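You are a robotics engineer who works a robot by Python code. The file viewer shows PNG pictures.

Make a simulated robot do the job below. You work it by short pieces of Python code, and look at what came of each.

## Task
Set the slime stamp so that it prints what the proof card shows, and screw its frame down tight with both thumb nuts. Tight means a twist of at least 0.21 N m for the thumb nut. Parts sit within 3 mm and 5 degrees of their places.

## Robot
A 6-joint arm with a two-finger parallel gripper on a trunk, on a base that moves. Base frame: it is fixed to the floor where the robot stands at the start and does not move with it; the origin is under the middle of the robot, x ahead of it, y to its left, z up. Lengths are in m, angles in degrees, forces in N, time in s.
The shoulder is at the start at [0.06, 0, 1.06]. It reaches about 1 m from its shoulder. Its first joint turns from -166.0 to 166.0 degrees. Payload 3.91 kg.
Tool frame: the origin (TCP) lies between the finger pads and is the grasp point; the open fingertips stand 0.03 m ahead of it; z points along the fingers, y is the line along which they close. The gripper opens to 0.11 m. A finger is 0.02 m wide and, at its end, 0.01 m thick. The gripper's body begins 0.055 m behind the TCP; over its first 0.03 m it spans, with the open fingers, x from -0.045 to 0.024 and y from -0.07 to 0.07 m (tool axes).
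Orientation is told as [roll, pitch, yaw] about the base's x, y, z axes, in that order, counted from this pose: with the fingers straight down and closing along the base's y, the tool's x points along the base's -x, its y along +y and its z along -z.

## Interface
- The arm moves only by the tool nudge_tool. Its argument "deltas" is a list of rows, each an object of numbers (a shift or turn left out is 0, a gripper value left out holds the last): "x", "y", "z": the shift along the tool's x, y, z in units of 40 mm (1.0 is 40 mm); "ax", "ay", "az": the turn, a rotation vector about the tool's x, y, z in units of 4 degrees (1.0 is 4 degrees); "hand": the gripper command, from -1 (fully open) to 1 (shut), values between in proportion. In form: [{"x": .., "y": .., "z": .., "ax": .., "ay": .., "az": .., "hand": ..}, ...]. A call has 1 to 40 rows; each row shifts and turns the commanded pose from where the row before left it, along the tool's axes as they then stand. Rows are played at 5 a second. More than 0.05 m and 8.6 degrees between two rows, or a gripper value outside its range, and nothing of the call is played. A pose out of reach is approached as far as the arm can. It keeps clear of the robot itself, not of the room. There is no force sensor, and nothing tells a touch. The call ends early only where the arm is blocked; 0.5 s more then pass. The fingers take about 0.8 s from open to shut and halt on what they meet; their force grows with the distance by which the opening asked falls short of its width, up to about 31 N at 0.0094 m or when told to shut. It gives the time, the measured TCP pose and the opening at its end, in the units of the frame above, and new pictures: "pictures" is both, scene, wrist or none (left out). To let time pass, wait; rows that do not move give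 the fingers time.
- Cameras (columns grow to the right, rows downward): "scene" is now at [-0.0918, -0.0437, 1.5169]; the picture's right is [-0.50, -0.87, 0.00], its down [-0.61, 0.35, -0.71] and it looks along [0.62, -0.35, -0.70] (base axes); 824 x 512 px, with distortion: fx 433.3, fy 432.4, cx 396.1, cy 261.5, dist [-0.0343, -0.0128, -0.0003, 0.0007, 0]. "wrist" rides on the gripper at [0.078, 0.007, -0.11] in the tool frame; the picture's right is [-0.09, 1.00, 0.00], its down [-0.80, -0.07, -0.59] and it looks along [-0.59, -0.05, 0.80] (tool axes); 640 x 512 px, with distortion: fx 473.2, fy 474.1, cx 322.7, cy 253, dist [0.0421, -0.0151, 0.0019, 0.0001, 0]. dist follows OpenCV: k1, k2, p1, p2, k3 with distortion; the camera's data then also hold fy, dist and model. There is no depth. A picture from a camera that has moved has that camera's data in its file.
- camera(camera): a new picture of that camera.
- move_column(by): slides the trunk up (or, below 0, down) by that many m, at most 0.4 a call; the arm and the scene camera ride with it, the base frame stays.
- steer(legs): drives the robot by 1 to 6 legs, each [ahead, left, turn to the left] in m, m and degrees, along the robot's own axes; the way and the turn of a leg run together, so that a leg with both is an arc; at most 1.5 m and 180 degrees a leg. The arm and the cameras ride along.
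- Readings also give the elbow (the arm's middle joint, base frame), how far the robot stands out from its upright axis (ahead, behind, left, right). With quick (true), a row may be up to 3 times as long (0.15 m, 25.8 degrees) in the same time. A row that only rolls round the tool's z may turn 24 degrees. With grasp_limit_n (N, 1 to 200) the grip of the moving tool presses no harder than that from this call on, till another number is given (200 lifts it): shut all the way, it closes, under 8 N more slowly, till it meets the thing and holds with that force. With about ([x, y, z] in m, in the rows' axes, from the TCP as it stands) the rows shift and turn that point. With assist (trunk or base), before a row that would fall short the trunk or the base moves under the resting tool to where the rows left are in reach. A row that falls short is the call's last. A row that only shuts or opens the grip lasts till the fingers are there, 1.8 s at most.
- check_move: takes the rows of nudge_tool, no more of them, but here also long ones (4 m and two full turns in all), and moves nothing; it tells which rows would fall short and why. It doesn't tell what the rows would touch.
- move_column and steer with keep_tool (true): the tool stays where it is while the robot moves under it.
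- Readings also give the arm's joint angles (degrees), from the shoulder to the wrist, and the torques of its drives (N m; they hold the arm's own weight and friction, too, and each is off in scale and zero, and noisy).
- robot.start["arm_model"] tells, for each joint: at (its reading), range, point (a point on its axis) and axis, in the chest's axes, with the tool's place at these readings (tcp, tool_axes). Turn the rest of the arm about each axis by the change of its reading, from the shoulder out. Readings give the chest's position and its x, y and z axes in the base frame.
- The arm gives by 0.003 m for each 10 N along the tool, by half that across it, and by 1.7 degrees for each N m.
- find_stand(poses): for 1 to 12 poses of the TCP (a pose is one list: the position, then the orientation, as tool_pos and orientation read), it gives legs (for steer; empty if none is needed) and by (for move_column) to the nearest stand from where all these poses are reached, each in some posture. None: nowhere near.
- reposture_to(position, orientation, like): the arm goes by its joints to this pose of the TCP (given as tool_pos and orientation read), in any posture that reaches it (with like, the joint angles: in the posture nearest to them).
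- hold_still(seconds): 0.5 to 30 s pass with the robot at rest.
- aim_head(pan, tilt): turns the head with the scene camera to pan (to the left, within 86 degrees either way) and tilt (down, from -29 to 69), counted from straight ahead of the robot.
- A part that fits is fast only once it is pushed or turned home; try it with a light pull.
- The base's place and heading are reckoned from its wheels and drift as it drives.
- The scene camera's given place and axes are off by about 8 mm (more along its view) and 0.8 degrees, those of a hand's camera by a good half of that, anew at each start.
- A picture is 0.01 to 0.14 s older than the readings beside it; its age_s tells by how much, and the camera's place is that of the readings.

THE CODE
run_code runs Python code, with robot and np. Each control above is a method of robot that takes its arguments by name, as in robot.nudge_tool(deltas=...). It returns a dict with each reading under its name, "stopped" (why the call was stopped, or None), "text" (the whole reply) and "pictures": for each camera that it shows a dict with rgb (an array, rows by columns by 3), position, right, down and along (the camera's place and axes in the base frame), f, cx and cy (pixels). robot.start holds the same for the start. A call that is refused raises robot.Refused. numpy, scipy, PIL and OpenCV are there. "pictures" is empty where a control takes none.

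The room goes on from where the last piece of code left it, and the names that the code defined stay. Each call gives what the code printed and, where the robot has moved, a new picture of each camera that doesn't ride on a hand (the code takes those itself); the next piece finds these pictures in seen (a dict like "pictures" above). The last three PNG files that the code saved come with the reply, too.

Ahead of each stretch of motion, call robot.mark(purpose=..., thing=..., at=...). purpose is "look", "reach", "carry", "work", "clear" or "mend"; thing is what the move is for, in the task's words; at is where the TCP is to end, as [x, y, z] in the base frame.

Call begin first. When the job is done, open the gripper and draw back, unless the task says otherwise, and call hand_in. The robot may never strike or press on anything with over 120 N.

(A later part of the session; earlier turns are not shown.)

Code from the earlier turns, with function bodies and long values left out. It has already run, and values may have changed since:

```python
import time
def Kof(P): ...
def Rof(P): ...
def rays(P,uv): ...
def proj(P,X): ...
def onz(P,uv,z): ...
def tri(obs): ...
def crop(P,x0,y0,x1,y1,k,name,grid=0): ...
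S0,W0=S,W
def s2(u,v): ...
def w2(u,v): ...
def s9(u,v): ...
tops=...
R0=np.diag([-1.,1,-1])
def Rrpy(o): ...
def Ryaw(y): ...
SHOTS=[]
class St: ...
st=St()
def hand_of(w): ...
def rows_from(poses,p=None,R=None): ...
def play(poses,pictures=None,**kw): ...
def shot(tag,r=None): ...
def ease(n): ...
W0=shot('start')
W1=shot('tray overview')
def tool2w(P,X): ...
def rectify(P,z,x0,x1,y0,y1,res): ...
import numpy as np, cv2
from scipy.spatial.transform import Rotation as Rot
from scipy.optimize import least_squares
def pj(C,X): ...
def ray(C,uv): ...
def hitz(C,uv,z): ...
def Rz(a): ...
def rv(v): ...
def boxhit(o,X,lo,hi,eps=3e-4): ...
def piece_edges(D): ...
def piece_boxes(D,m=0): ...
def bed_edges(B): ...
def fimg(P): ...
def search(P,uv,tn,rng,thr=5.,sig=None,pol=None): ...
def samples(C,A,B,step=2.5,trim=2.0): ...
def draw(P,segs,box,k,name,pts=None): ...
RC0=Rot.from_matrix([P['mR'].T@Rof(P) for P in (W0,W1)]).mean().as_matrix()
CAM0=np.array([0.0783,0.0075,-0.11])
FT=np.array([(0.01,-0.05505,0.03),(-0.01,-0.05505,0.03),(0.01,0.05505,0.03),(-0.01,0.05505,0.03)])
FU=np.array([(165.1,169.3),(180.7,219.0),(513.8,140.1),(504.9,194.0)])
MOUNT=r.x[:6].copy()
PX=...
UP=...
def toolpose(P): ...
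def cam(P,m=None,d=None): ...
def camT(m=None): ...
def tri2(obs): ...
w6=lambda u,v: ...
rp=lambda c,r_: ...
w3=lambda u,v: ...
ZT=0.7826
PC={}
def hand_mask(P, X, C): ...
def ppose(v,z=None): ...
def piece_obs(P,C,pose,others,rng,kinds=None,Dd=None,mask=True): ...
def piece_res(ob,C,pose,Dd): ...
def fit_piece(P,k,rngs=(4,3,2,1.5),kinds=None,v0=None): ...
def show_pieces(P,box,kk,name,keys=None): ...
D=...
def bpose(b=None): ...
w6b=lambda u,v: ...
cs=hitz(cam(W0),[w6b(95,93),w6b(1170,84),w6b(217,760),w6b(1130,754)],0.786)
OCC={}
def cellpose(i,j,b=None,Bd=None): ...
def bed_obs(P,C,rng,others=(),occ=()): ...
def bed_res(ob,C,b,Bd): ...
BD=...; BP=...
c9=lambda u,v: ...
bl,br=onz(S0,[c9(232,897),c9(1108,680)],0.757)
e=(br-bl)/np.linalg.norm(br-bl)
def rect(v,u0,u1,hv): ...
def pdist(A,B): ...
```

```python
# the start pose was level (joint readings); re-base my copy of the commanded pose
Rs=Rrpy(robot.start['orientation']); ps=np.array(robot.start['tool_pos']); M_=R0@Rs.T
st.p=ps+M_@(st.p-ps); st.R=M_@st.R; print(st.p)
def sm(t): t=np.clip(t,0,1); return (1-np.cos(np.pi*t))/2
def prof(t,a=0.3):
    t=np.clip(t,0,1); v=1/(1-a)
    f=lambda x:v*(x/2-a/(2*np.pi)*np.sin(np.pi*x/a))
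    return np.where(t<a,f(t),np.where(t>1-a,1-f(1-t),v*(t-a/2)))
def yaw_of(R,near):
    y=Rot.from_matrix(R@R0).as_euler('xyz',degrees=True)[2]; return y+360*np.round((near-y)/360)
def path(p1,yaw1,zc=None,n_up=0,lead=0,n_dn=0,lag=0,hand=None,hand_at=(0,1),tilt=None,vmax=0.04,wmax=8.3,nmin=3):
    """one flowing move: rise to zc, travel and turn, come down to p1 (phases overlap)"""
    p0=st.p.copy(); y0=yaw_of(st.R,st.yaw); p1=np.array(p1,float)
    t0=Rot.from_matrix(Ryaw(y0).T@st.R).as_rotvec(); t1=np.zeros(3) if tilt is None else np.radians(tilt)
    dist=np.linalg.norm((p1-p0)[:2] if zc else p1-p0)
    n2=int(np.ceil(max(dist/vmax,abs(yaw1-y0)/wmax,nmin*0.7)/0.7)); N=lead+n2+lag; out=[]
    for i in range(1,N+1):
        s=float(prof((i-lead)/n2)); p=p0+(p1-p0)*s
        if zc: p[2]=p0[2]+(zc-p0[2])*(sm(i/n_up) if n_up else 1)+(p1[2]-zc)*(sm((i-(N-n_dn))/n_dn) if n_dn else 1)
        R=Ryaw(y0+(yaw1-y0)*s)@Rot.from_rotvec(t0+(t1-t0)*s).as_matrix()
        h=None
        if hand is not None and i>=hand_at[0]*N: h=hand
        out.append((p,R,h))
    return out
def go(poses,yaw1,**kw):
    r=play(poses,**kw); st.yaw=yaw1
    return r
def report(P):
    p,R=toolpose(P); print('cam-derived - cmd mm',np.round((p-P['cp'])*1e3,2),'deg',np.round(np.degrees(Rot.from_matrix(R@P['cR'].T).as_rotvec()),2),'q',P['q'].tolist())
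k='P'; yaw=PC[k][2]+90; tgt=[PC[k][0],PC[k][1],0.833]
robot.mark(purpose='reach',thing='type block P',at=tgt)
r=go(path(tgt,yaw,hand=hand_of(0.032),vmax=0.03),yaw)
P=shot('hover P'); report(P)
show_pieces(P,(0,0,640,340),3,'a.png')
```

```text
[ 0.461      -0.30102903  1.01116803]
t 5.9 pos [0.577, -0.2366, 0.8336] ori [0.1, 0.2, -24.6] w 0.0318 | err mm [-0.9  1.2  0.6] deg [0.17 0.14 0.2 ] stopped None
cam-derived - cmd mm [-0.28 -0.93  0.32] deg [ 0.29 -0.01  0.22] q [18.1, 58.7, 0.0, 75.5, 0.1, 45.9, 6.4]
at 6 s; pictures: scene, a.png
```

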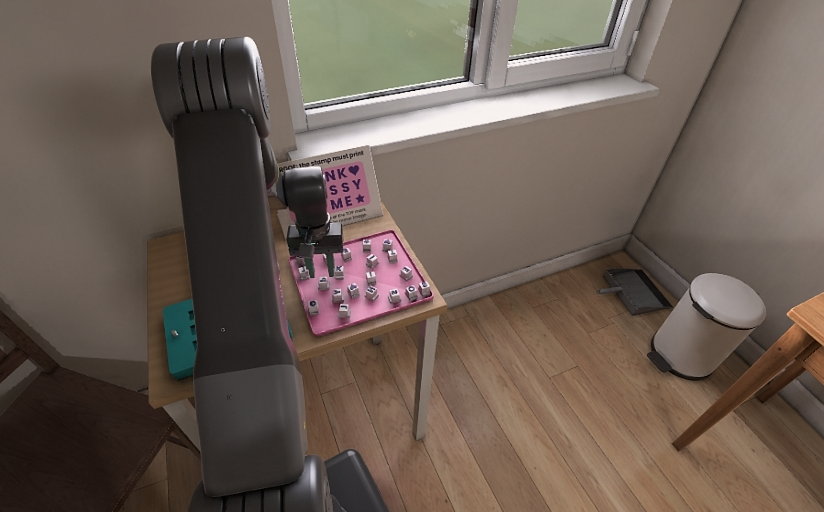

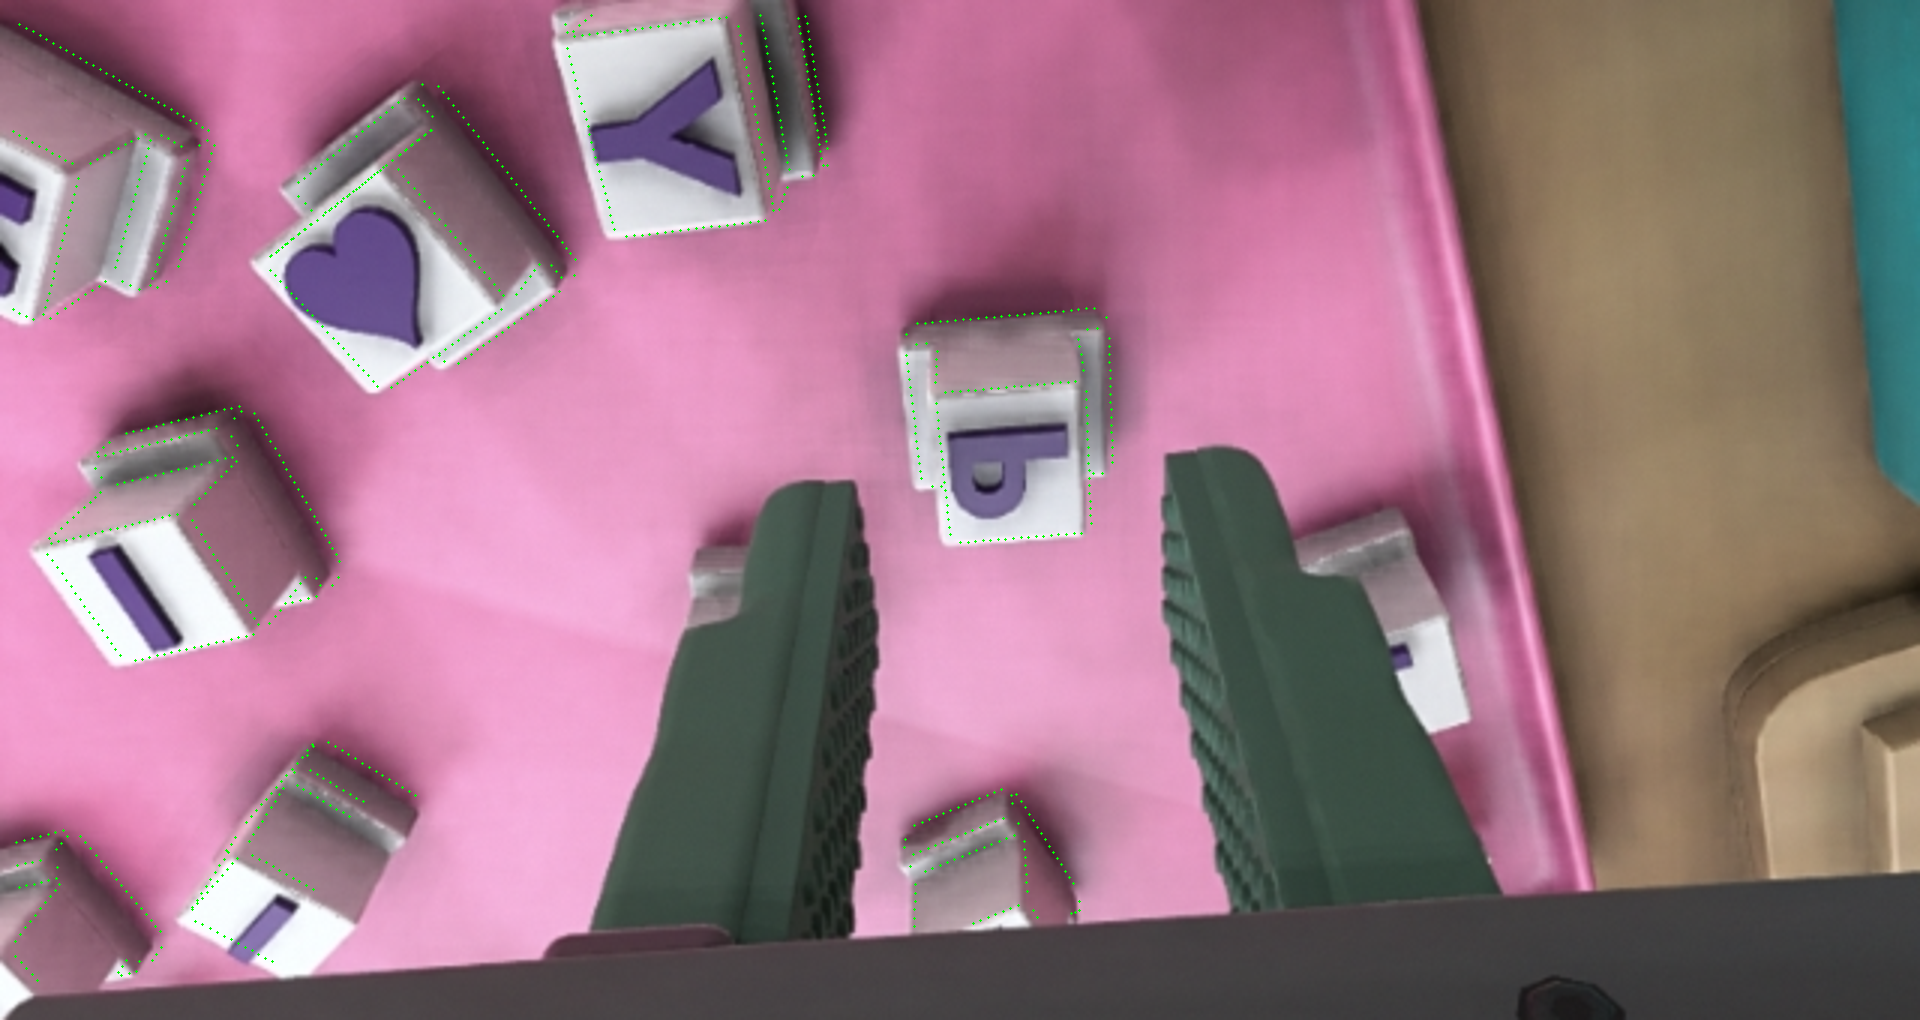

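```python
for P_ in SHOTS: P_.setdefault('d',np.zeros(6))
W0['tray']=list(PC); W1['tray']=list(PC); SHOTS[2]['tray']=list(PC)
for P_ in SHOTS: P_['occ']={}; P_['held']=None
FOBS=[(0.1101,FT,FU),(0.0318,np.array([(0.01,-0.0159,0.03),(0.01,0.0159,0.03)]),np.array([(284.3,160.0),(388.3,151.3)]))]
def placed_pose(i,j):
    o,R=cellpose(i,j); return o+[0,0,D[2]-D[4]],R
def held_pose(P,C):
    CT=camT(); Rt=C[1]@CT[1].T; pt=C[0]-Rt@CT[0]; o,R=P['held']; return pt+Rt@o,Rt@R
def view_blocks(P,rng,C=None):
    C=cam(P) if C is None else C; bl=[]
    oth=[placed_pose(*c) for c in P['occ']]+([held_pose(P,C)] if P['held'] is not None else [])
    for k in P['tray']:
        o=ppose(PC[k])[0]; zc=(o-C[0])@C[1]
        if zc[2]<0.05 or abs(zc[0]/zc[2])>0.8 or abs(zc[1]/zc[2])>0.65: continue
        ob=piece_obs(P,C,ppose(PC[k]),[ppose(PC[j]) for j in P['tray'] if j!=k]+oth,rng,kinds=('top','sh','vert','ss','fv'))
        if ob and len(ob['idx'])>=12: bl.append((k,ob))
    zc=(BP[:3]-C[0])@C[1]
    if zc[2]>0.05 and abs(zc[0]/zc[2])<0.9 and abs(zc[1]/zc[2])<0.9:
        ob=bed_obs(P,C,rng,oth,P['occ'])
        if ob and len(ob['idx'])>=20: bl.append(('bed',ob))
    return bl
FW=np.array([-0.05,0.0])
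def BA(views,rngs=(5,3,2,1.5),sp=0.4,sr=0.12,verbose=True):
    global MOUNT,ZT,D,BP,BD,FW
    keys=list(PC); nv=len(views); oK=22; oV=oK+3*len(keys); n=oV+6*nv
    def pack(): return np.r_[MOUNT,ZT*1e3,D*1e3,BP[:3]*1e3,BP[3],BD*1e3,FW,np.concatenate([PC[k]*[1e3,1e3,1] for k in keys]),np.concatenate([P['d'] for P in views])]
    for rng in rngs:
        blocks=[(vi,k,ob) for vi,P in enumerate(views) for k,ob in view_blocks(P,rng)]
        x=pack(); x0=x.copy()
        for it in range(3):
            H=np.zeros((n,n)); g=np.zeros(n); allr=[]
            def add(fn,ids,wt=None,sig=1.):
                r=fn(x); J=np.zeros((len(r),len(ids)))
                for c,i in enumerate(ids):
                    y=x.copy(); y[i]+=1e-3; J[:,c]=(fn(y)-r)/1e-3
                w=np.ones(len(r)) if wt is None else 1/(1+(r/wt)**2)
                w=w/sig**2; H[np.ix_(ids,ids)]+=J.T@(J*w[:,None]); g[ids]+=J.T@(w*r); return r
            for vi,k,ob in blocks:
                P=views[vi]; a=oV+6*vi; tp=toolpose(P)
                def Cf(y):
                    R=rv(y[a+3:a+6])@tp[1]; return tp[0]+y[a:a+3]*1e-3+R@(CAM0+y[:3]*1e-3),R@rv(y[3:6])@RC0
                if k=='bed':
                    r=add(lambda y:bed_res(ob,Cf(y),np.r_[y[12:15]*1e-3,y[15]],y[16:20]*1e-3),list(range(6))+list(range(12,20))+list(range(a,a+6)),max(.4,rng/4),1.0)
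                else:
                    b=oK+3*keys.index(k)
                    r=add(lambda y:piece_res(ob,Cf(y),(np.array([y[b],y[b+1],y[6]])*1e-3,Rz(y[b+2])),y[7:12]*1e-3),list(range(12))+[b,b+1,b+2]+list(range(a,a+6)),max(.4,rng/4),1.3)
                allr.append(r)
            fr=add(lambda y:np.concatenate([(pj(camT(y[:6]),F*[1+y[20],1,1]+np.sign(F[:,1:2])*[0,y[21]*1e-3,0])-U).ravel() for _,F,U in FOBS]),list(range(6))+[20,21],None,0.8)
            ids=list(range(6))+[20,21]+list(range(oV,n)); sg=np.r_[5,5,5,.45,.45,.45,.05,.5,np.tile([sp,sp,sp,sr,sr,sr],nv)]
            H[ids,ids]+=1/sg**2; g[ids]+=x[ids]/sg**2
            H[np.arange(n),np.arange(n)]+=1e-3; g+=1e-3*(x-x0)
            x=x-np.linalg.solve(H,g)
        MOUNT=x[:6].copy(); ZT=x[6]*1e-3; D=x[7:12]*1e-3; BP=np.r_[x[12:15]*1e-3,x[15]]; BD=x[16:20]*1e-3; FW=x[20:22].copy()
        for i,k in enumerate(keys): PC[k]=x[oK+3*i:oK+3*i+3]*[1e-3,1e-3,1]
        for vi,P in enumerate(views): P['d']=x[oV+6*vi:oV+6*vi+6].copy()
    sd=np.sqrt(np.diag(np.linalg.inv(H)))
    if verbose:
        print('med res',np.median(np.abs(np.concatenate(allr))).round(3),'finger res',np.round(fr,1),FW.round(2))
        print('mount',MOUNT.round(2),'+-',sd[:6].round(2)); print('ZT',round(ZT,4),sd[6].round(2),'D',(D*1e3).round(2)); print('bed',BP.round(4),sd[12:16].round(2),(BD*1e3).round(2))
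        for P in views[-8:]: print(P['tag'],P['d'].round(2))
t=time.time(); BA(SHOTS,rngs=(7,5,3,2,1.5)); print(time.time()-t)
def truetool(P):
    C=cam(P); CT=camT(); Rt=C[1]@CT[1].T; return C[0]-Rt@CT[0],Rt
P=SHOTS[-1]; pt,Rt=truetool(P); print('piece in tool',np.round(Rt.T@(ppose(PC['P'])[0]-pt)*1e3,2),PC['P'],yaw_of(Rt,st.yaw))
show_pieces(P,(250,80,430,200),8,'a.png')
```

```text
med res 0.19 finger res [ 0.   0.3  0.4  0.3 -0.  -0.   0.3 -0.1 -0.1 -0.1 -0.6 -0.2] [-0.04  0.73]
mount [-3.34 -5.51 -0.81 -0.09 -0.08  0.25] +- [0.5  0.33 0.73 0.1  0.13 0.1 ]
ZT 0.786 0.99 D [ 8.77  9.71 24.07 12.84  7.5 ]
bed [ 0.573  -0.0127  0.786  -4.7402] [16.27  3.76 26.58  0.15] [13.26 10.2  41.98 23.94]
start [-0.11 -0.14  0.06 -0.03  0.03 -0.06]
tray overview [ 0.02 -0.    0.05 -0.01 -0.02 -0.01]
hover P [ 0.09  0.14 -0.11  0.05 -0.04 -0.  ]
4.93643593788147
piece in tool [ 1.43 -0.37 47.18] [   0.57628638   -0.2380538  -115.72320804] -24.58112131169329
at 6 s; pictures: a.png
```

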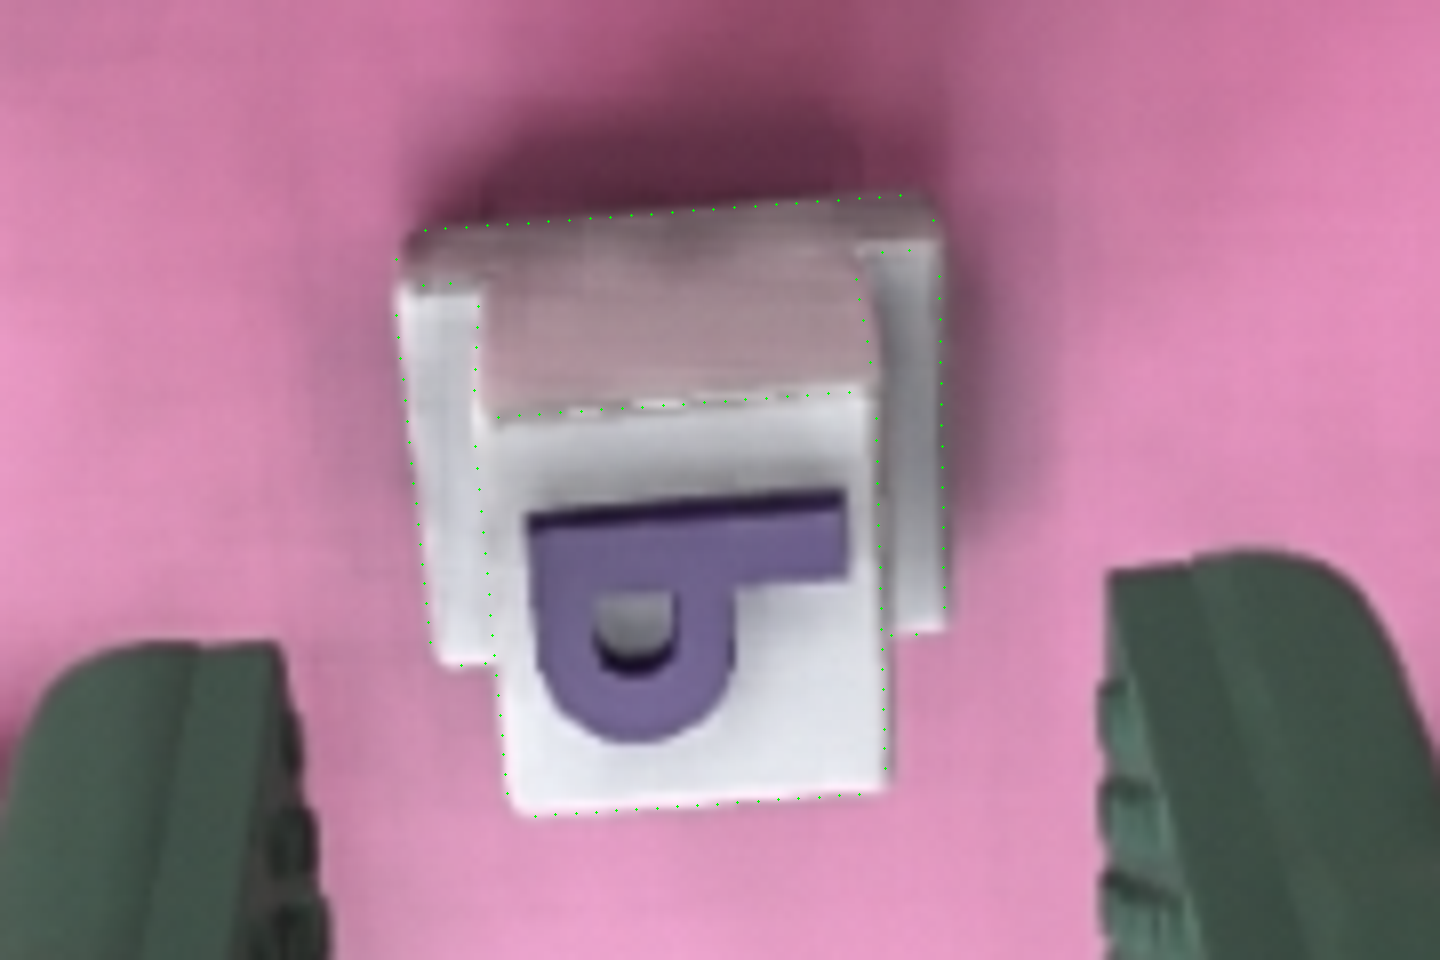

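```python
GZ=0.018  # block top in tool z when gripped
def descend_grip(k,P,opt,n=5):
    pt,Rt=truetool(P); o,_=ppose(PC[k])
    want=PC[k][2]+(90 if opt=='B' else -90); cur=yaw_of(Rt,st.yaw); dy=(want-cur+180)%360-180
    assert abs(dy)<8,dy
    dp=o+[0,0,GZ]-pt; assert np.linalg.norm(dp[:2])<0.006,dp
    p0=st.p.copy(); R_=st.R.copy(); poses=[]
    for i in range(1,n+1):
        a=float(sm(i/(n-2))); b=float(sm(i/n))
        poses.append((p0+dp*[a,a,b],Rz(dy*a)@R_,None))
    poses.append((poses[-1][0],poses[-1][1],hand_of(0.011)))
    print('correction mm',np.round(dp*1e3,1),'deg',round(dy,2))
    return poses,st.yaw+dy
poses,yw=descend_grip('P',SHOTS[-1],'B')
robot.mark(purpose='reach',thing='type block P',at=poses[-1][0].tolist())
r=go(poses,yw)
P=shot('grip P'); report(P); P.update(d=np.zeros(6),tray=[k for k in PC if k!='P'],occ={},held=None)
show_pieces(P,(240,110,440,250),8,'a.png')
```

```text
correction mm [ -1.4   0.5 -29.2] deg -1.14
t 7.9 pos [0.5756, -0.2375, 0.8037] ori [0.0, 0.0, -25.8] w 0.0172 | err mm [-0.9 -0.2 -0.1] deg [0.   0.   0.14] stopped None
cam-derived - cmd mm [-0.36  0.67 -1.04] deg [ 0.18 -0.18  0.05] q [18.1, 61.6, 0.0, 75.6, 0.1, 42.6, 7.6]
at 8 s; pictures: scene, a.png
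```

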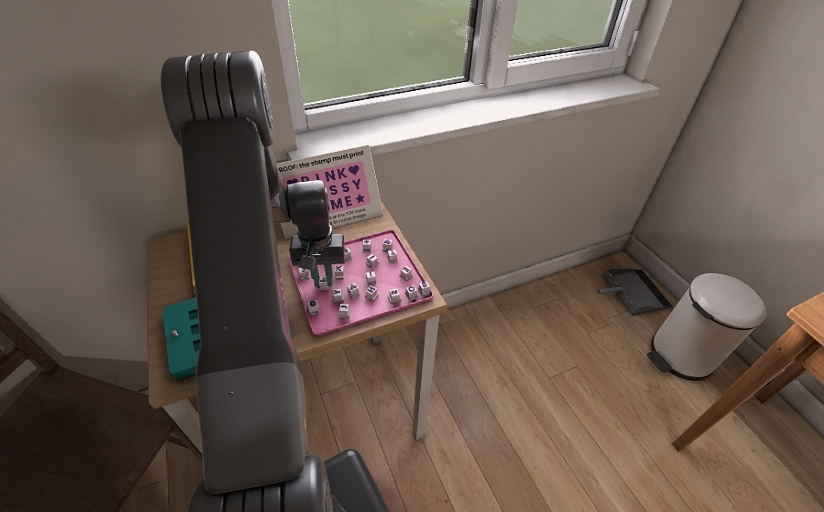

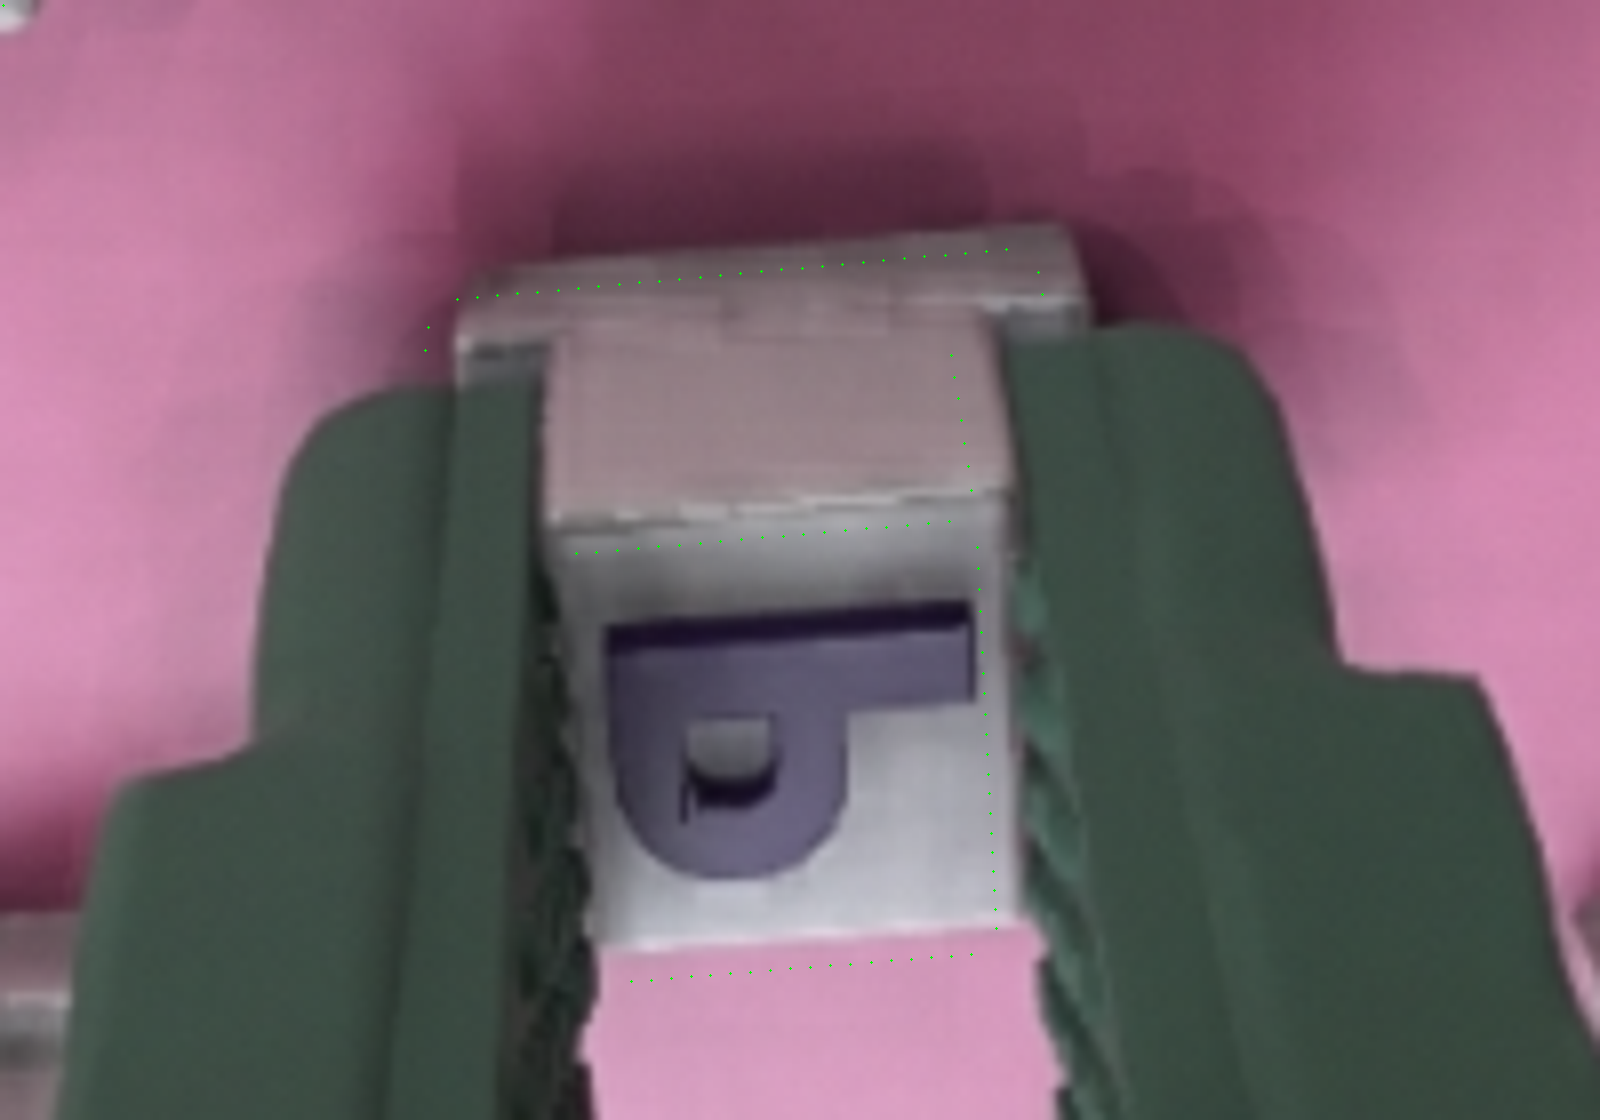

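```python
def held_nominal(opt):
    # block axes (u,v,z) in tool axes
    u=np.array([0,1.,0]) if opt=='A' else np.array([0,-1.,0]); z=np.array([0,0,-1.]); return np.array([0,0,GZ]),np.c_[u,np.cross(z,u),z]
def fit_held(P,opt,start=None,others=(),rngs=(6,4,2.5,1.5),kinds=('top','sh','vert','ss','fv','bot'),prior=(3,0.5,2,0.5,1.0,0.5),ref=None):
    CT=camT(); o0,R0_=ref if ref is not None else held_nominal(opt); x=np.zeros(6) if start is None else start.copy()
    w=P['width']/2
    mk=lambda x:(o0+x[:3]*1e-3,rv(x[3:])@R0_)
    for rng in rngs:
        A,B,kd=piece_edges(D); o,R=mk(x); idx,t=samples(CT,A@R.T+o,B@R.T+o,step=2,trim=2.5)
        Xl=A[idx]+(B-A)[idx]*t[:,None]; X=Xl@R.T+o; hid=np.array([kd[i] not in kinds for i in idx])
        for lo,hi in piece_boxes(D): hid|=boxhit((CT[0]-o)@R,Xl,lo,hi,eps=2e-5)
        for s in(-1,1): hid|=boxhit(CT[0],X,np.array([-0.0103,min(s*(w+0.0008),s*0.025),-0.05]),np.array([0.0103,max(s*(w+0.0008),s*0.025),0.0303]))
        hid|=np.array([kd[i]=='top' and abs(A[i][0]-B[i][0])<1e-6 for i in idx])   # edges along the pads
        for (o2,R2) in others:
            for lo,hi in piece_boxes(D,0.001): hid|=boxhit((CT[0]-o2)@R2,(X-o2)@R2,lo,hi)
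        idx,t,X=idx[~hid],t[~hid],X[~hid]
        uv=pj(CT,X); tn=pj(CT,X+((B-A)[idx]@R.T)*0.01)-uv; tn/=np.linalg.norm(tn,axis=1)[:,None]
        m,n,ok,g=search(P,uv,tn,rng,thr=3); ob=dict(idx=idx[ok],t=t[ok],m=m[ok],n=n[ok],all=uv)
        for _ in range(3):
            wt=1/np.sqrt(1+(piece_res(ob,CT,mk(x),D)/max(.5,rng/3))**2)
            r=least_squares(lambda y:np.r_[piece_res(ob,CT,mk(y),D)*wt,y/np.array(prior)],x); x=r.x
    res=piece_res(ob,CT,mk(x),D)
    return mk(x),x,np.median(abs(res)),ob
P=SHOTS[-1]
hp,x,e,ob=fit_held(P,'B'); print(x.round(2),e,len(ob['idx'])); P['held']=hp
draw(P,[(ob['all'],(0,255,0)),(ob['m'],(255,0,0))],(280,120,400,240),10,'a.png')
BA(SHOTS,rngs=(7,4,2.5,1.5),sp=0.8,sr=0.15)
def vreport(P):
    p,R=truetool(P); print(P['tag'],'vision - cmd mm',np.round((p-P['cp'])*1e3,2),'deg',np.round(np.degrees(Rot.from_matrix(R@P['cR'].T).as_rotvec()),2),'| reading - cmd',np.round((P['mp']-P['cp'])*1e3,1))
for P_ in SHOTS: vreport(P_)
```

```text
[ 0.19  0.05 -0.72 -0.08  0.12  0.15] 0.20902889376459813 113
med res 0.23 finger res [-0.1  0.2  0.3  0.2  0.   0.1  0.2 -0.   0.1 -0.2 -0.6 -0.2] [-0.04  0.7 ]
mount [-3.01 -5.84 -0.52 -0.17 -0.23  0.17] +- [0.49 0.37 0.73 0.11 0.12 0.12]
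ZT 0.7853 1.13 D [ 8.82  9.65 36.33 12.9  20.01]
bed [ 0.5732 -0.012   0.786  -4.7173] [16.33  3.71 26.55  0.17] [13.27 10.2  42.02 23.93]
start [-0.46 -0.1  -0.05  0.    0.07 -0.08]
tray overview [-0.19  0.06 -0.19 -0.   -0.    0.  ]
hover P [ 0.32  0.76 -0.3   0.1  -0.09  0.05]
grip P [ 0.34 -0.73  0.54 -0.09  0.   -0.05]
start vision - cmd mm [-0.09  0.19 -0.14] deg [-0.09 -0.02 -0.01] | reading - cmd [0. 0. 0.]
tray overview vision - cmd mm [-0.29 -0.55  1.12] deg [-0.2   0.11  0.04] | reading - cmd [ 0.3 -0.6  1.3]
hover P vision - cmd mm [ 0.04 -0.17  0.01] deg [ 0.39 -0.1   0.27] | reading - cmd [-0.9  1.2  0.6]
grip P vision - cmd mm [-0.03 -0.06 -0.5 ] deg [ 0.08 -0.18 -0.  ] | reading - cmd [-0.9 -0.2 -0.1]
at 8 s; pictures: a.png
```

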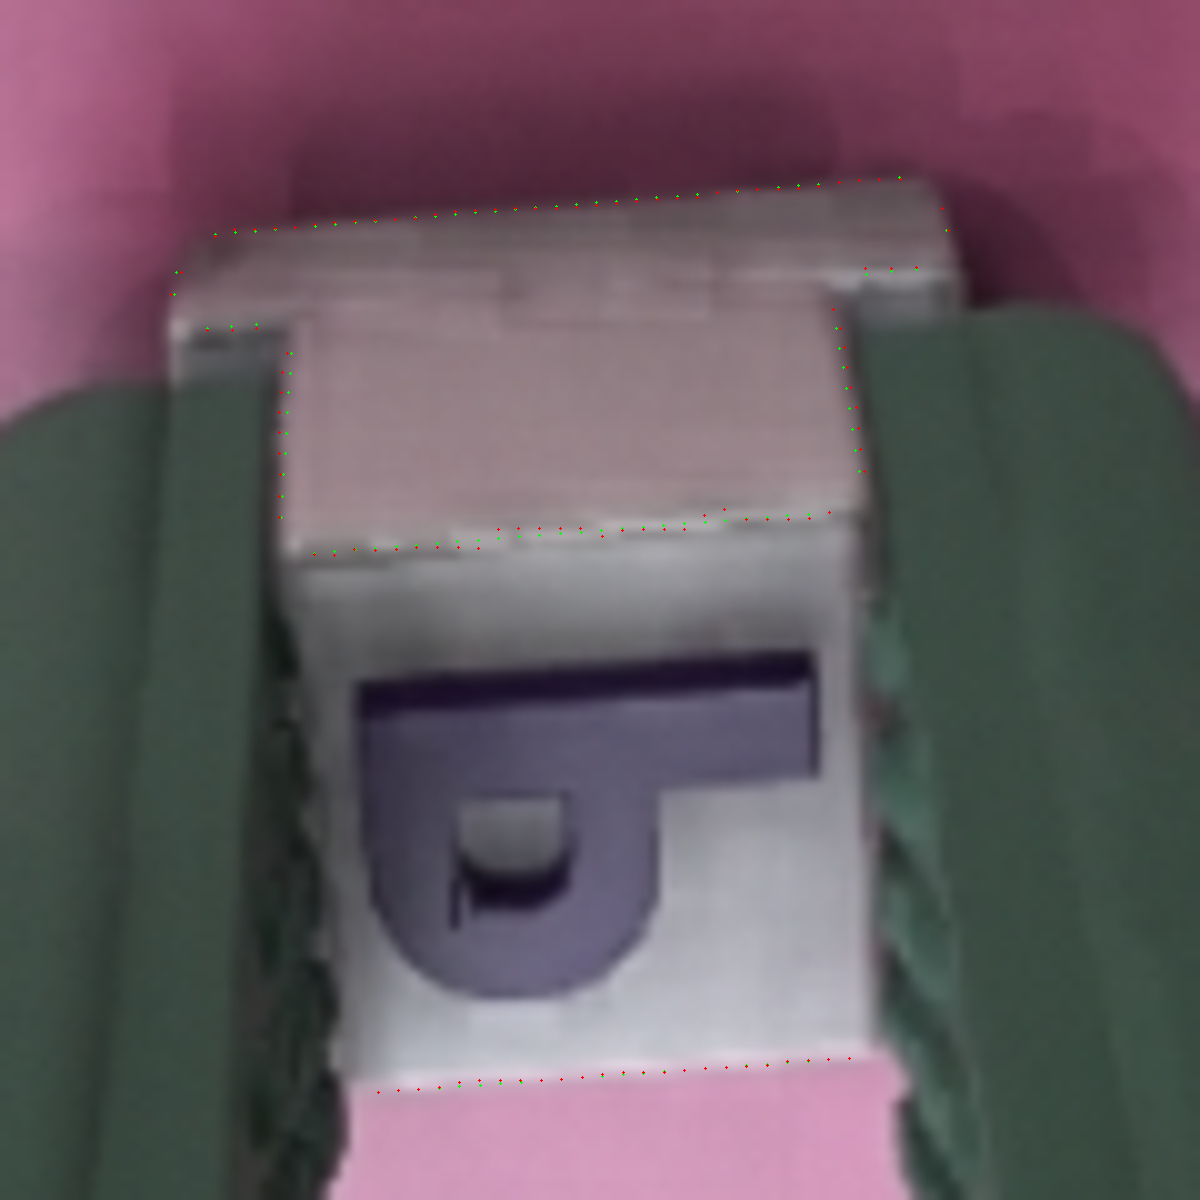

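```python
SHOTS[0]['cR']=R0.copy(); SHOTS[0]['cp']=np.array([0.4378,0.0337,1.0188])
SHOTS[1]['cp']=np.array([0.461,-0.30103,1.01117]); SHOTS[1]['cR']=M_@SHOTS[1]['cR']
def toolpose(P): return P['cp'],P['cR']
def view_blocks(P,rng,C=None):
    C=cam(P) if C is None else C; bl=[]
    oth=[placed_pose(*c) for c in P['occ']]+([held_pose(P,C)] if P['held'] is not None else [])
    for k in P['tray']:
        o=ppose(PC[k])[0]; zc=(o-C[0])@C[1]
        if zc[2]<0.05 or abs(zc[0]/zc[2])>0.8 or abs(zc[1]/zc[2])>0.65: continue
        ob=piece_obs(P,C,ppose(PC[k]),[ppose(PC[j]) for j in P['tray'] if j!=k]+oth,rng,kinds=('top','sh','vert','ss','fv','bot'))
        if ob and len(ob['idx'])>=12: bl.append((k,ob))
    zc=(BP[:3]-C[0])@C[1]
    if zc[2]>0.05 and abs(zc[0]/zc[2])<0.9 and abs(zc[1]/zc[2])<0.9:
        ob=bed_obs(P,C,rng,oth,P['occ'])
        if ob and len(ob['idx'])>=20: bl.append(('bed',ob))
    return bl
D[2]=0.024; D[4]=0.0076
for P_ in SHOTS: P_['d']=np.zeros(6)
BA(SHOTS,rngs=(5,3,2,1.5),sp=0.4,sr=0.15)
hp,x,e,ob=fit_held(SHOTS[-1],'B'); print(x.round(2),e)
TRAY=[k for k in PC if k!='P']
def shot2(tag,held=None):
    P=shot(tag); P.update(d=np.zeros(6),tray=list(TRAY),occ=dict(OCC),held=held); return P
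o,R=cellpose(0,1); yaw=BP[3]+90; tgt=o+[0,0,GZ+0.025+0.012]
robot.mark(purpose='carry',thing='type block P',at=tgt.tolist())
poses=path(tgt,yaw,zc=0.875,n_up=6,lead=3,n_dn=6,lag=2); print(len(poses))
r=go(poses,yaw)
P=shot2('hover cell P',hp)
C=cam(P); ob=bed_obs(P,C,2,[held_pose(P,C)])
draw(P,[(ob['all'],(255,255,0))],(0,0,640,340),3,'a.png')
```

```text
med res 0.211 finger res [-0.1  0.   0.2  0.1  0.1  0.2  0.2  0.1  0.2 -0.3 -0.6 -0.1] [-0.04  0.68]
mount [-3.12 -5.98 -0.5  -0.19 -0.2   0.09] +- [0.47 0.32 0.72 0.09 0.11 0.11]
ZT 0.7866 0.87 D [ 8.76  9.76 23.72 12.85  7.52]
bed [ 0.5731 -0.0124  0.786  -4.6437] [16.29  3.7  26.57  0.15] [13.26 10.2  41.98 23.92]
start [-0.05 -0.03  0.02  0.02  0.03 -0.04]
tray overview [-0.1   0.15 -0.05 -0.06  0.04  0.  ]
hover P [0.23 0.22 0.25 0.03 0.04 0.06]
grip P [-0.07 -0.33 -0.21 -0.01 -0.13 -0.01]
[ 0.08  0.01 -0.5  -0.07  0.34  0.13] 0.1964693946921962
25
t 14.0 pos [0.6115, -0.0513, 0.8422] ori [0.0, 0.2, 85.4] w 0.0172 | err mm [-0.5  0.3  1.2] deg [-0.2   0.02  0.04] stopped None
at 14 s; pictures: scene, a.png
```

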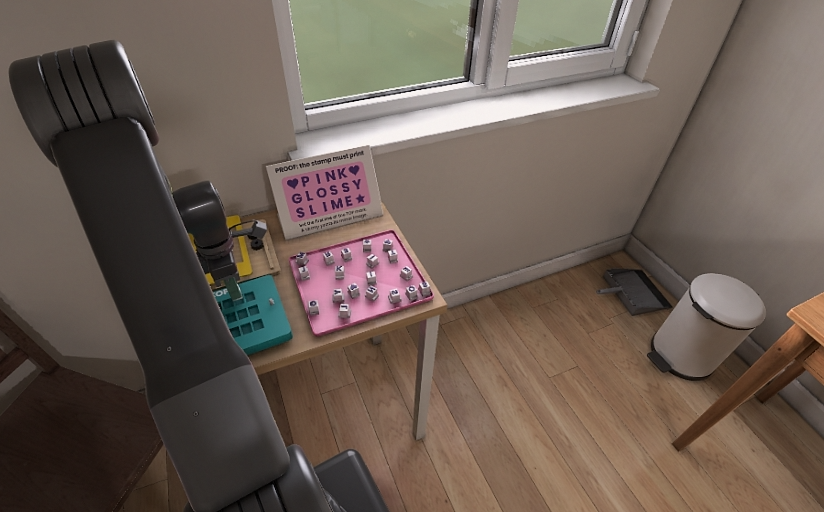

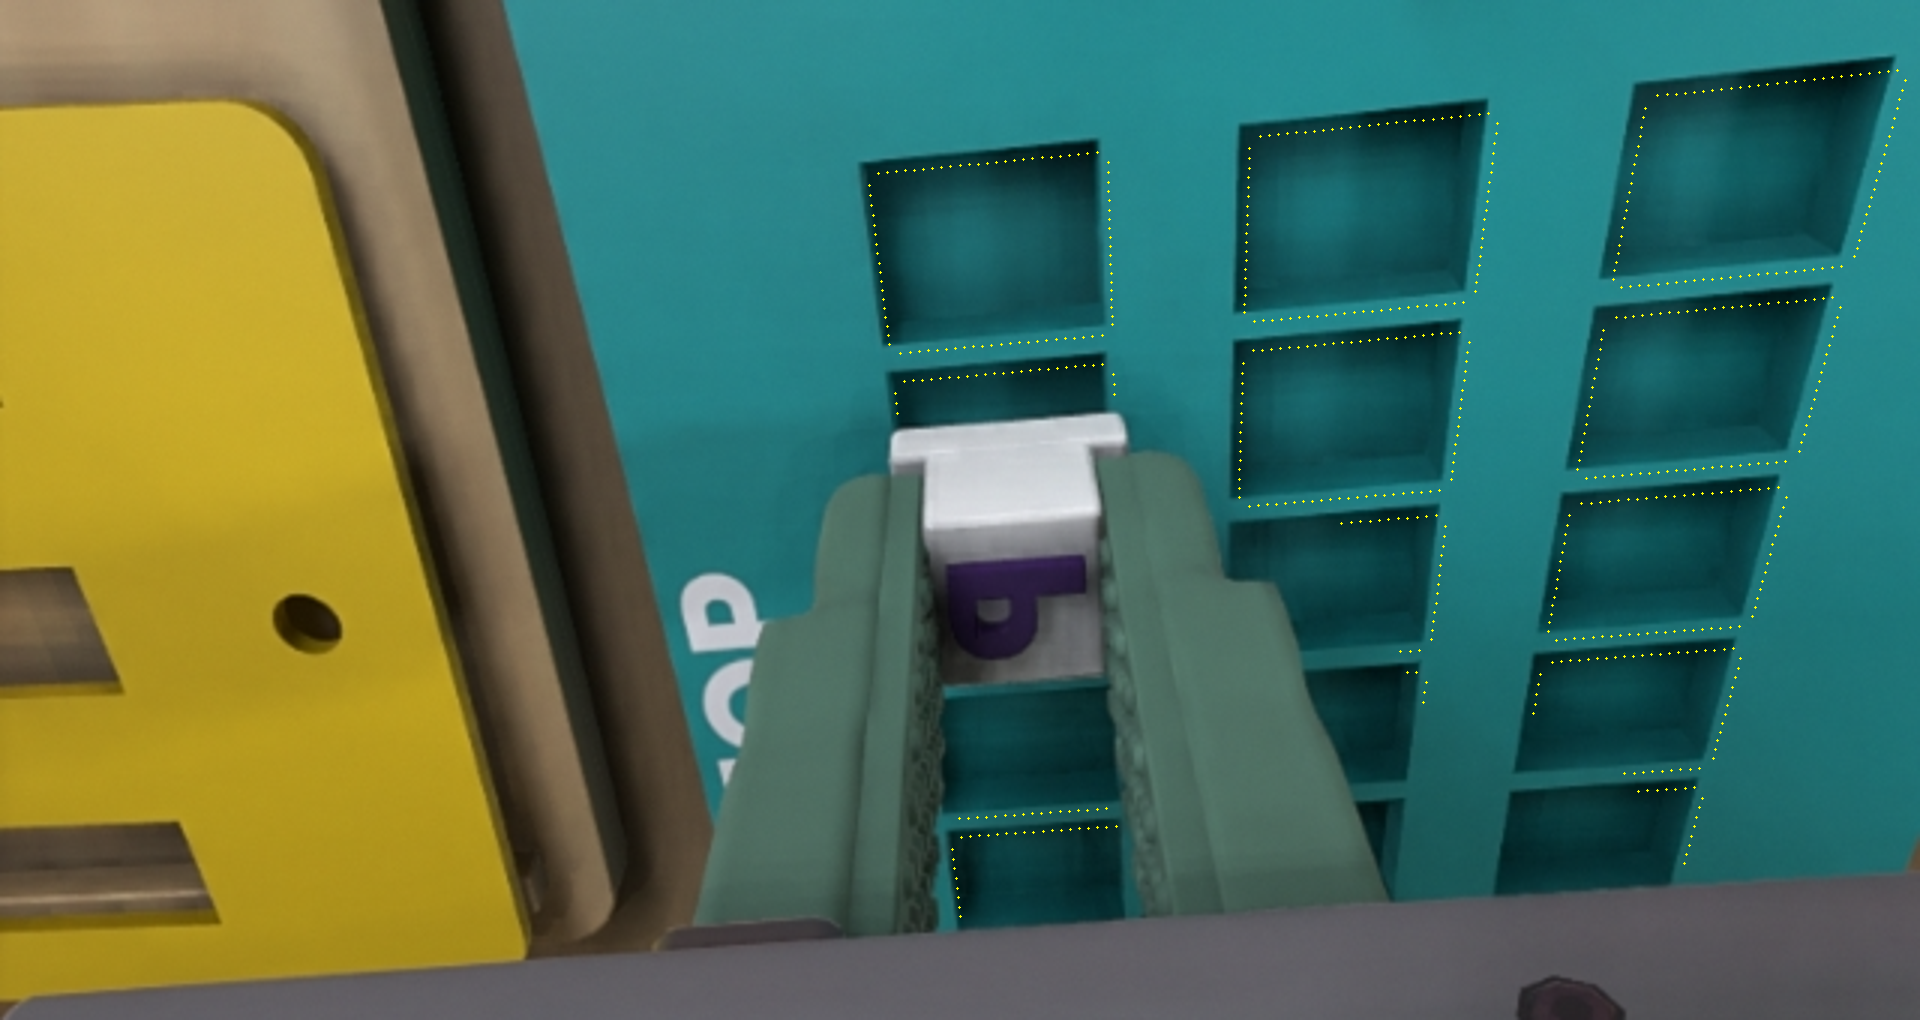

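```python
BA(SHOTS,rngs=(6,4,2.5,1.5),sp=0.4,sr=0.15)
Pg=SHOTS[-2]; P=SHOTS[-1]
pt,Rt=truetool(Pg); gz=pt[2]-ZT; print('grip depth from world',gz)
def href(opt,gz):
    o,R=held_nominal(opt); o=o.copy(); o[2]=gz; return o,R
for Q in (Pg,P):
    hp,x,e,ob=fit_held(Q,'B'); print('free',x.round(2),e)
    hp,x,e,ob=fit_held(Q,'B',ref=href('B',gz),prior=(3,0.5,0.15,0.5,0.5,0.5)); print('tied',x.round(2),e)
P['held']=hp
def offset(P,i,j):
    C=cam(P); o,R=held_pose(P,C); foot=o+R@[0,0,-D[2]]; c,Rc=cellpose(i,j)
    return Rc.T@(foot-c),np.degrees(Rot.from_matrix(Rc.T@R).as_rotvec())
d,a=offset(P,0,1); print('foot - cell (u,v,z) mm',(d*1e3).round(2),'deg',a.round(2))
C=cam(P); ob2=bed_obs(P,C,2,[held_pose(P,C)])
draw(P,[(ob['all'],(255,0,0)),(ob2['all'],(255,255,0))],(270,40,450,240),8,'a.png')
```

```text
med res 0.182 finger res [-0.1 -0.   0.1  0.1  0.2  0.2  0.3  0.1  0.4 -0.3 -0.6 -0.2] [-0.04  0.6 ]
mount [-3.54 -6.13 -0.37 -0.23 -0.1   0.08] +- [0.4  0.28 0.62 0.08 0.09 0.1 ]
ZT 0.7866 0.85 D [ 8.75  9.75 23.64 12.84  7.37]
bed [ 0.5739 -0.0128  0.7841 -4.5712] [0.35 0.3  0.65 0.12] [13.37 10.36 42.06 24.04]
start [-0.01 -0.13  0.08 -0.06  0.02 -0.01]
tray overview [-0.03  0.14 -0.02 -0.09 -0.01 -0.02]
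hover P [0.15 0.16 0.24 0.07 0.03 0.09]
grip P [-0.18 -0.34 -0.23 -0.02 -0.16 -0.  ]
hover cell P [ 0.07  0.18 -0.07 -0.09  0.06 -0.05]
grip depth from world 0.016996336449035976
free [ 0.03 -0.02 -0.44 -0.06  0.47  0.09] 0.20871189594597067
tied [ 0.37 -0.03  0.03 -0.03  0.17  0.08] 0.2877381450941255
free [-0.67 -0.05  0.47 -0.05  1.59  0.13] 0.206318378238602
tied [ 0.11 -0.06  0.01 -0.04  1.07  0.13] 0.30141317584928595
foot - cell (u,v,z) mm [-0.91  0.04 16.24] deg [-1.16  0.09 -0.25]
at 14 s; pictures: a.png
```

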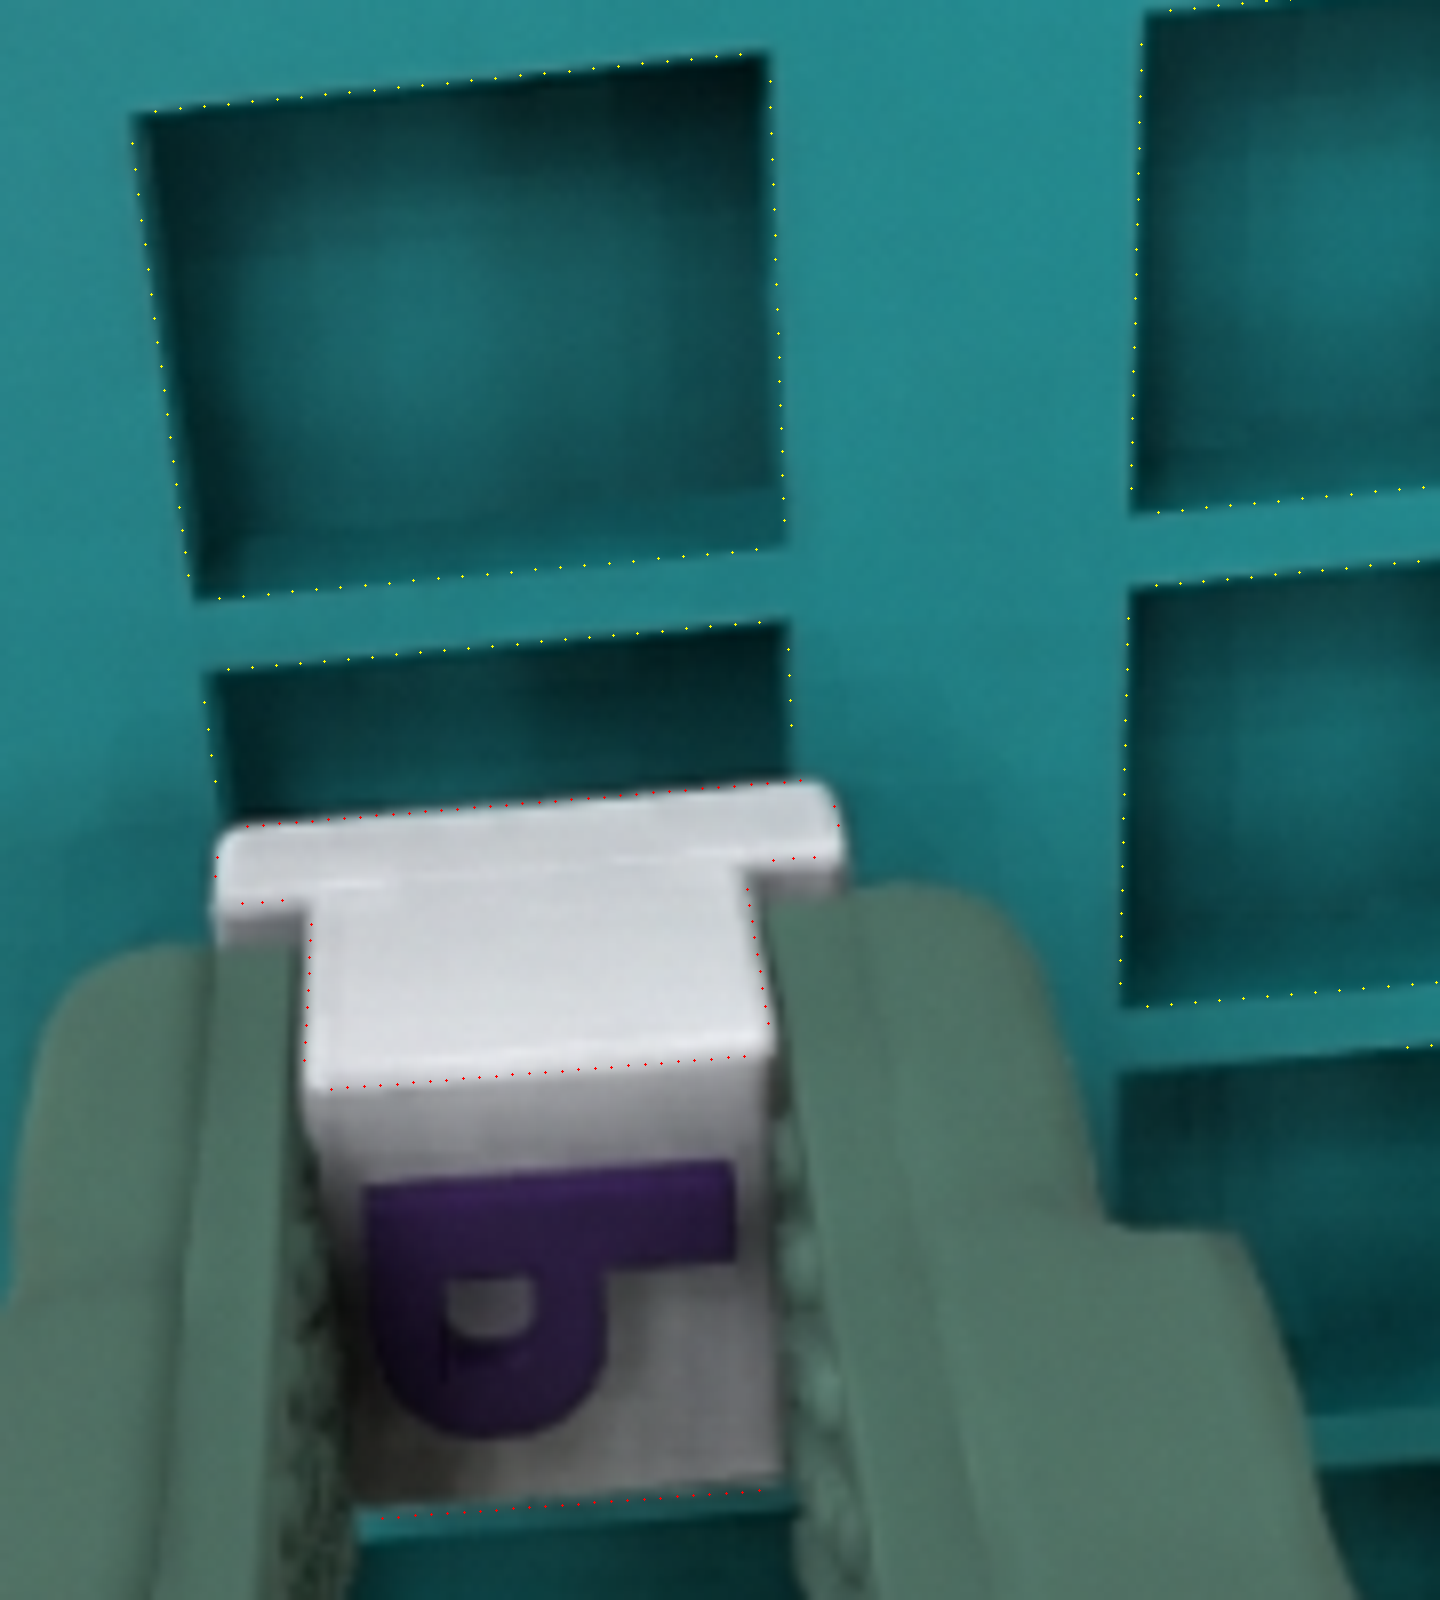

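```python
hp,x,e,ob=fit_held(Pg,'B',ref=href('B',gz),prior=(3,0.5,0.15,0.5,0.3,0.5)); P['held']=hp
d,a=offset(P,0,1); print((d*1e3).round(2),a.round(2))
def insert_poses(P,i,j,n=7,extra=0.0):
    d,a=offset(P,i,j); c,Rc=cellpose(i,j)
    assert np.linalg.norm(d[:2])<0.004 and abs(a[2])<3,(d,a)
    dp=-Rc@d+[0,0,-D[4]-extra]; dy=-a[2]; p0=st.p.copy(); R_=st.R.copy(); poses=[]
    for k in range(1,n+1):
        s=float(sm(k/2)); b=float(sm(k/n))
        poses.append((p0+dp*[s,s,b],Rz(dy*s)@R_,None))
    print('correction mm',np.round(dp*1e3,2),'deg',round(dy,2))
    return poses,st.yaw+dy
poses,yw=insert_poses(P,0,1,n=8,extra=-0.0005)
robot.mark(purpose='carry',thing='type block P',at=poses[-1][0].tolist())
r=go(poses,yw)
P=shot2('in cell P',hp); P['occ'][(0,1)]='P'
def fit_view(P,rngs=(5,3,2,1.5),sp=0.6,sr=0.15):
    for rng in rngs:
        bl=view_blocks(P,rng)
        if not bl: print('no features'); return
        def res(d):
            C=cam(P,d=d); return np.concatenate([bed_res(ob,C,BP,BD) if k=='bed' else piece_res(ob,C,ppose(PC[k]),D)/1.3 for k,ob in bl])
        for _ in range(2):
            wt=1/np.sqrt(1+(res(P['d'])/max(.4,rng/4))**2)
            P['d']=least_squares(lambda d:np.r_[res(d)*wt,d/np.array([sp,sp,sp,sr,sr,sr])],P['d']).x
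    r=res(P['d']); print(P['tag'],'view d',P['d'].round(2),'n',len(r),'res',np.median(abs(r)).round(2))
fit_view(P)
h2,x,e,ob=fit_held(P,'B',ref=hp,prior=(1,0.5,1,0.5,0.5,0.5),rngs=(3,2,1.5)); print('shift in hand',x.round(2),e)
d,a=offset(P,0,1); print((d*1e3).round(2),a.round(2))
C=cam(P); ob2=bed_obs(P,C,2,[held_pose(P,C)])
draw(P,[(ob['all'],(255,0,0)),(ob2['all'],(255,255,0))],(270,70,450,240),8,'a.png')
```

```text
[-0.94  0.16 16.22] [-0.14  0.08 -0.21]
correction mm [  0.92  -0.23 -23.09] deg 0.21
t 15.8 pos [0.6125, -0.0512, 0.8247] ori [-0.1, 0.2, 85.3] w 0.0172 | err mm [-0.4  0.6  6.8] deg [-0.21 -0.08 -0.26] stopped None
in cell P view d [-0.49 -0.85  0.53  0.05  0.07 -0.08] n 128 res 0.56
shift in hand [-0.67 -0.08  0.67 -0.03  0.9   0.08] 0.3166043622102518
[-0.5  -0.98 -6.27] [-0.01  0.11 -0.03]
at 16 s; pictures: scene, a.png
```

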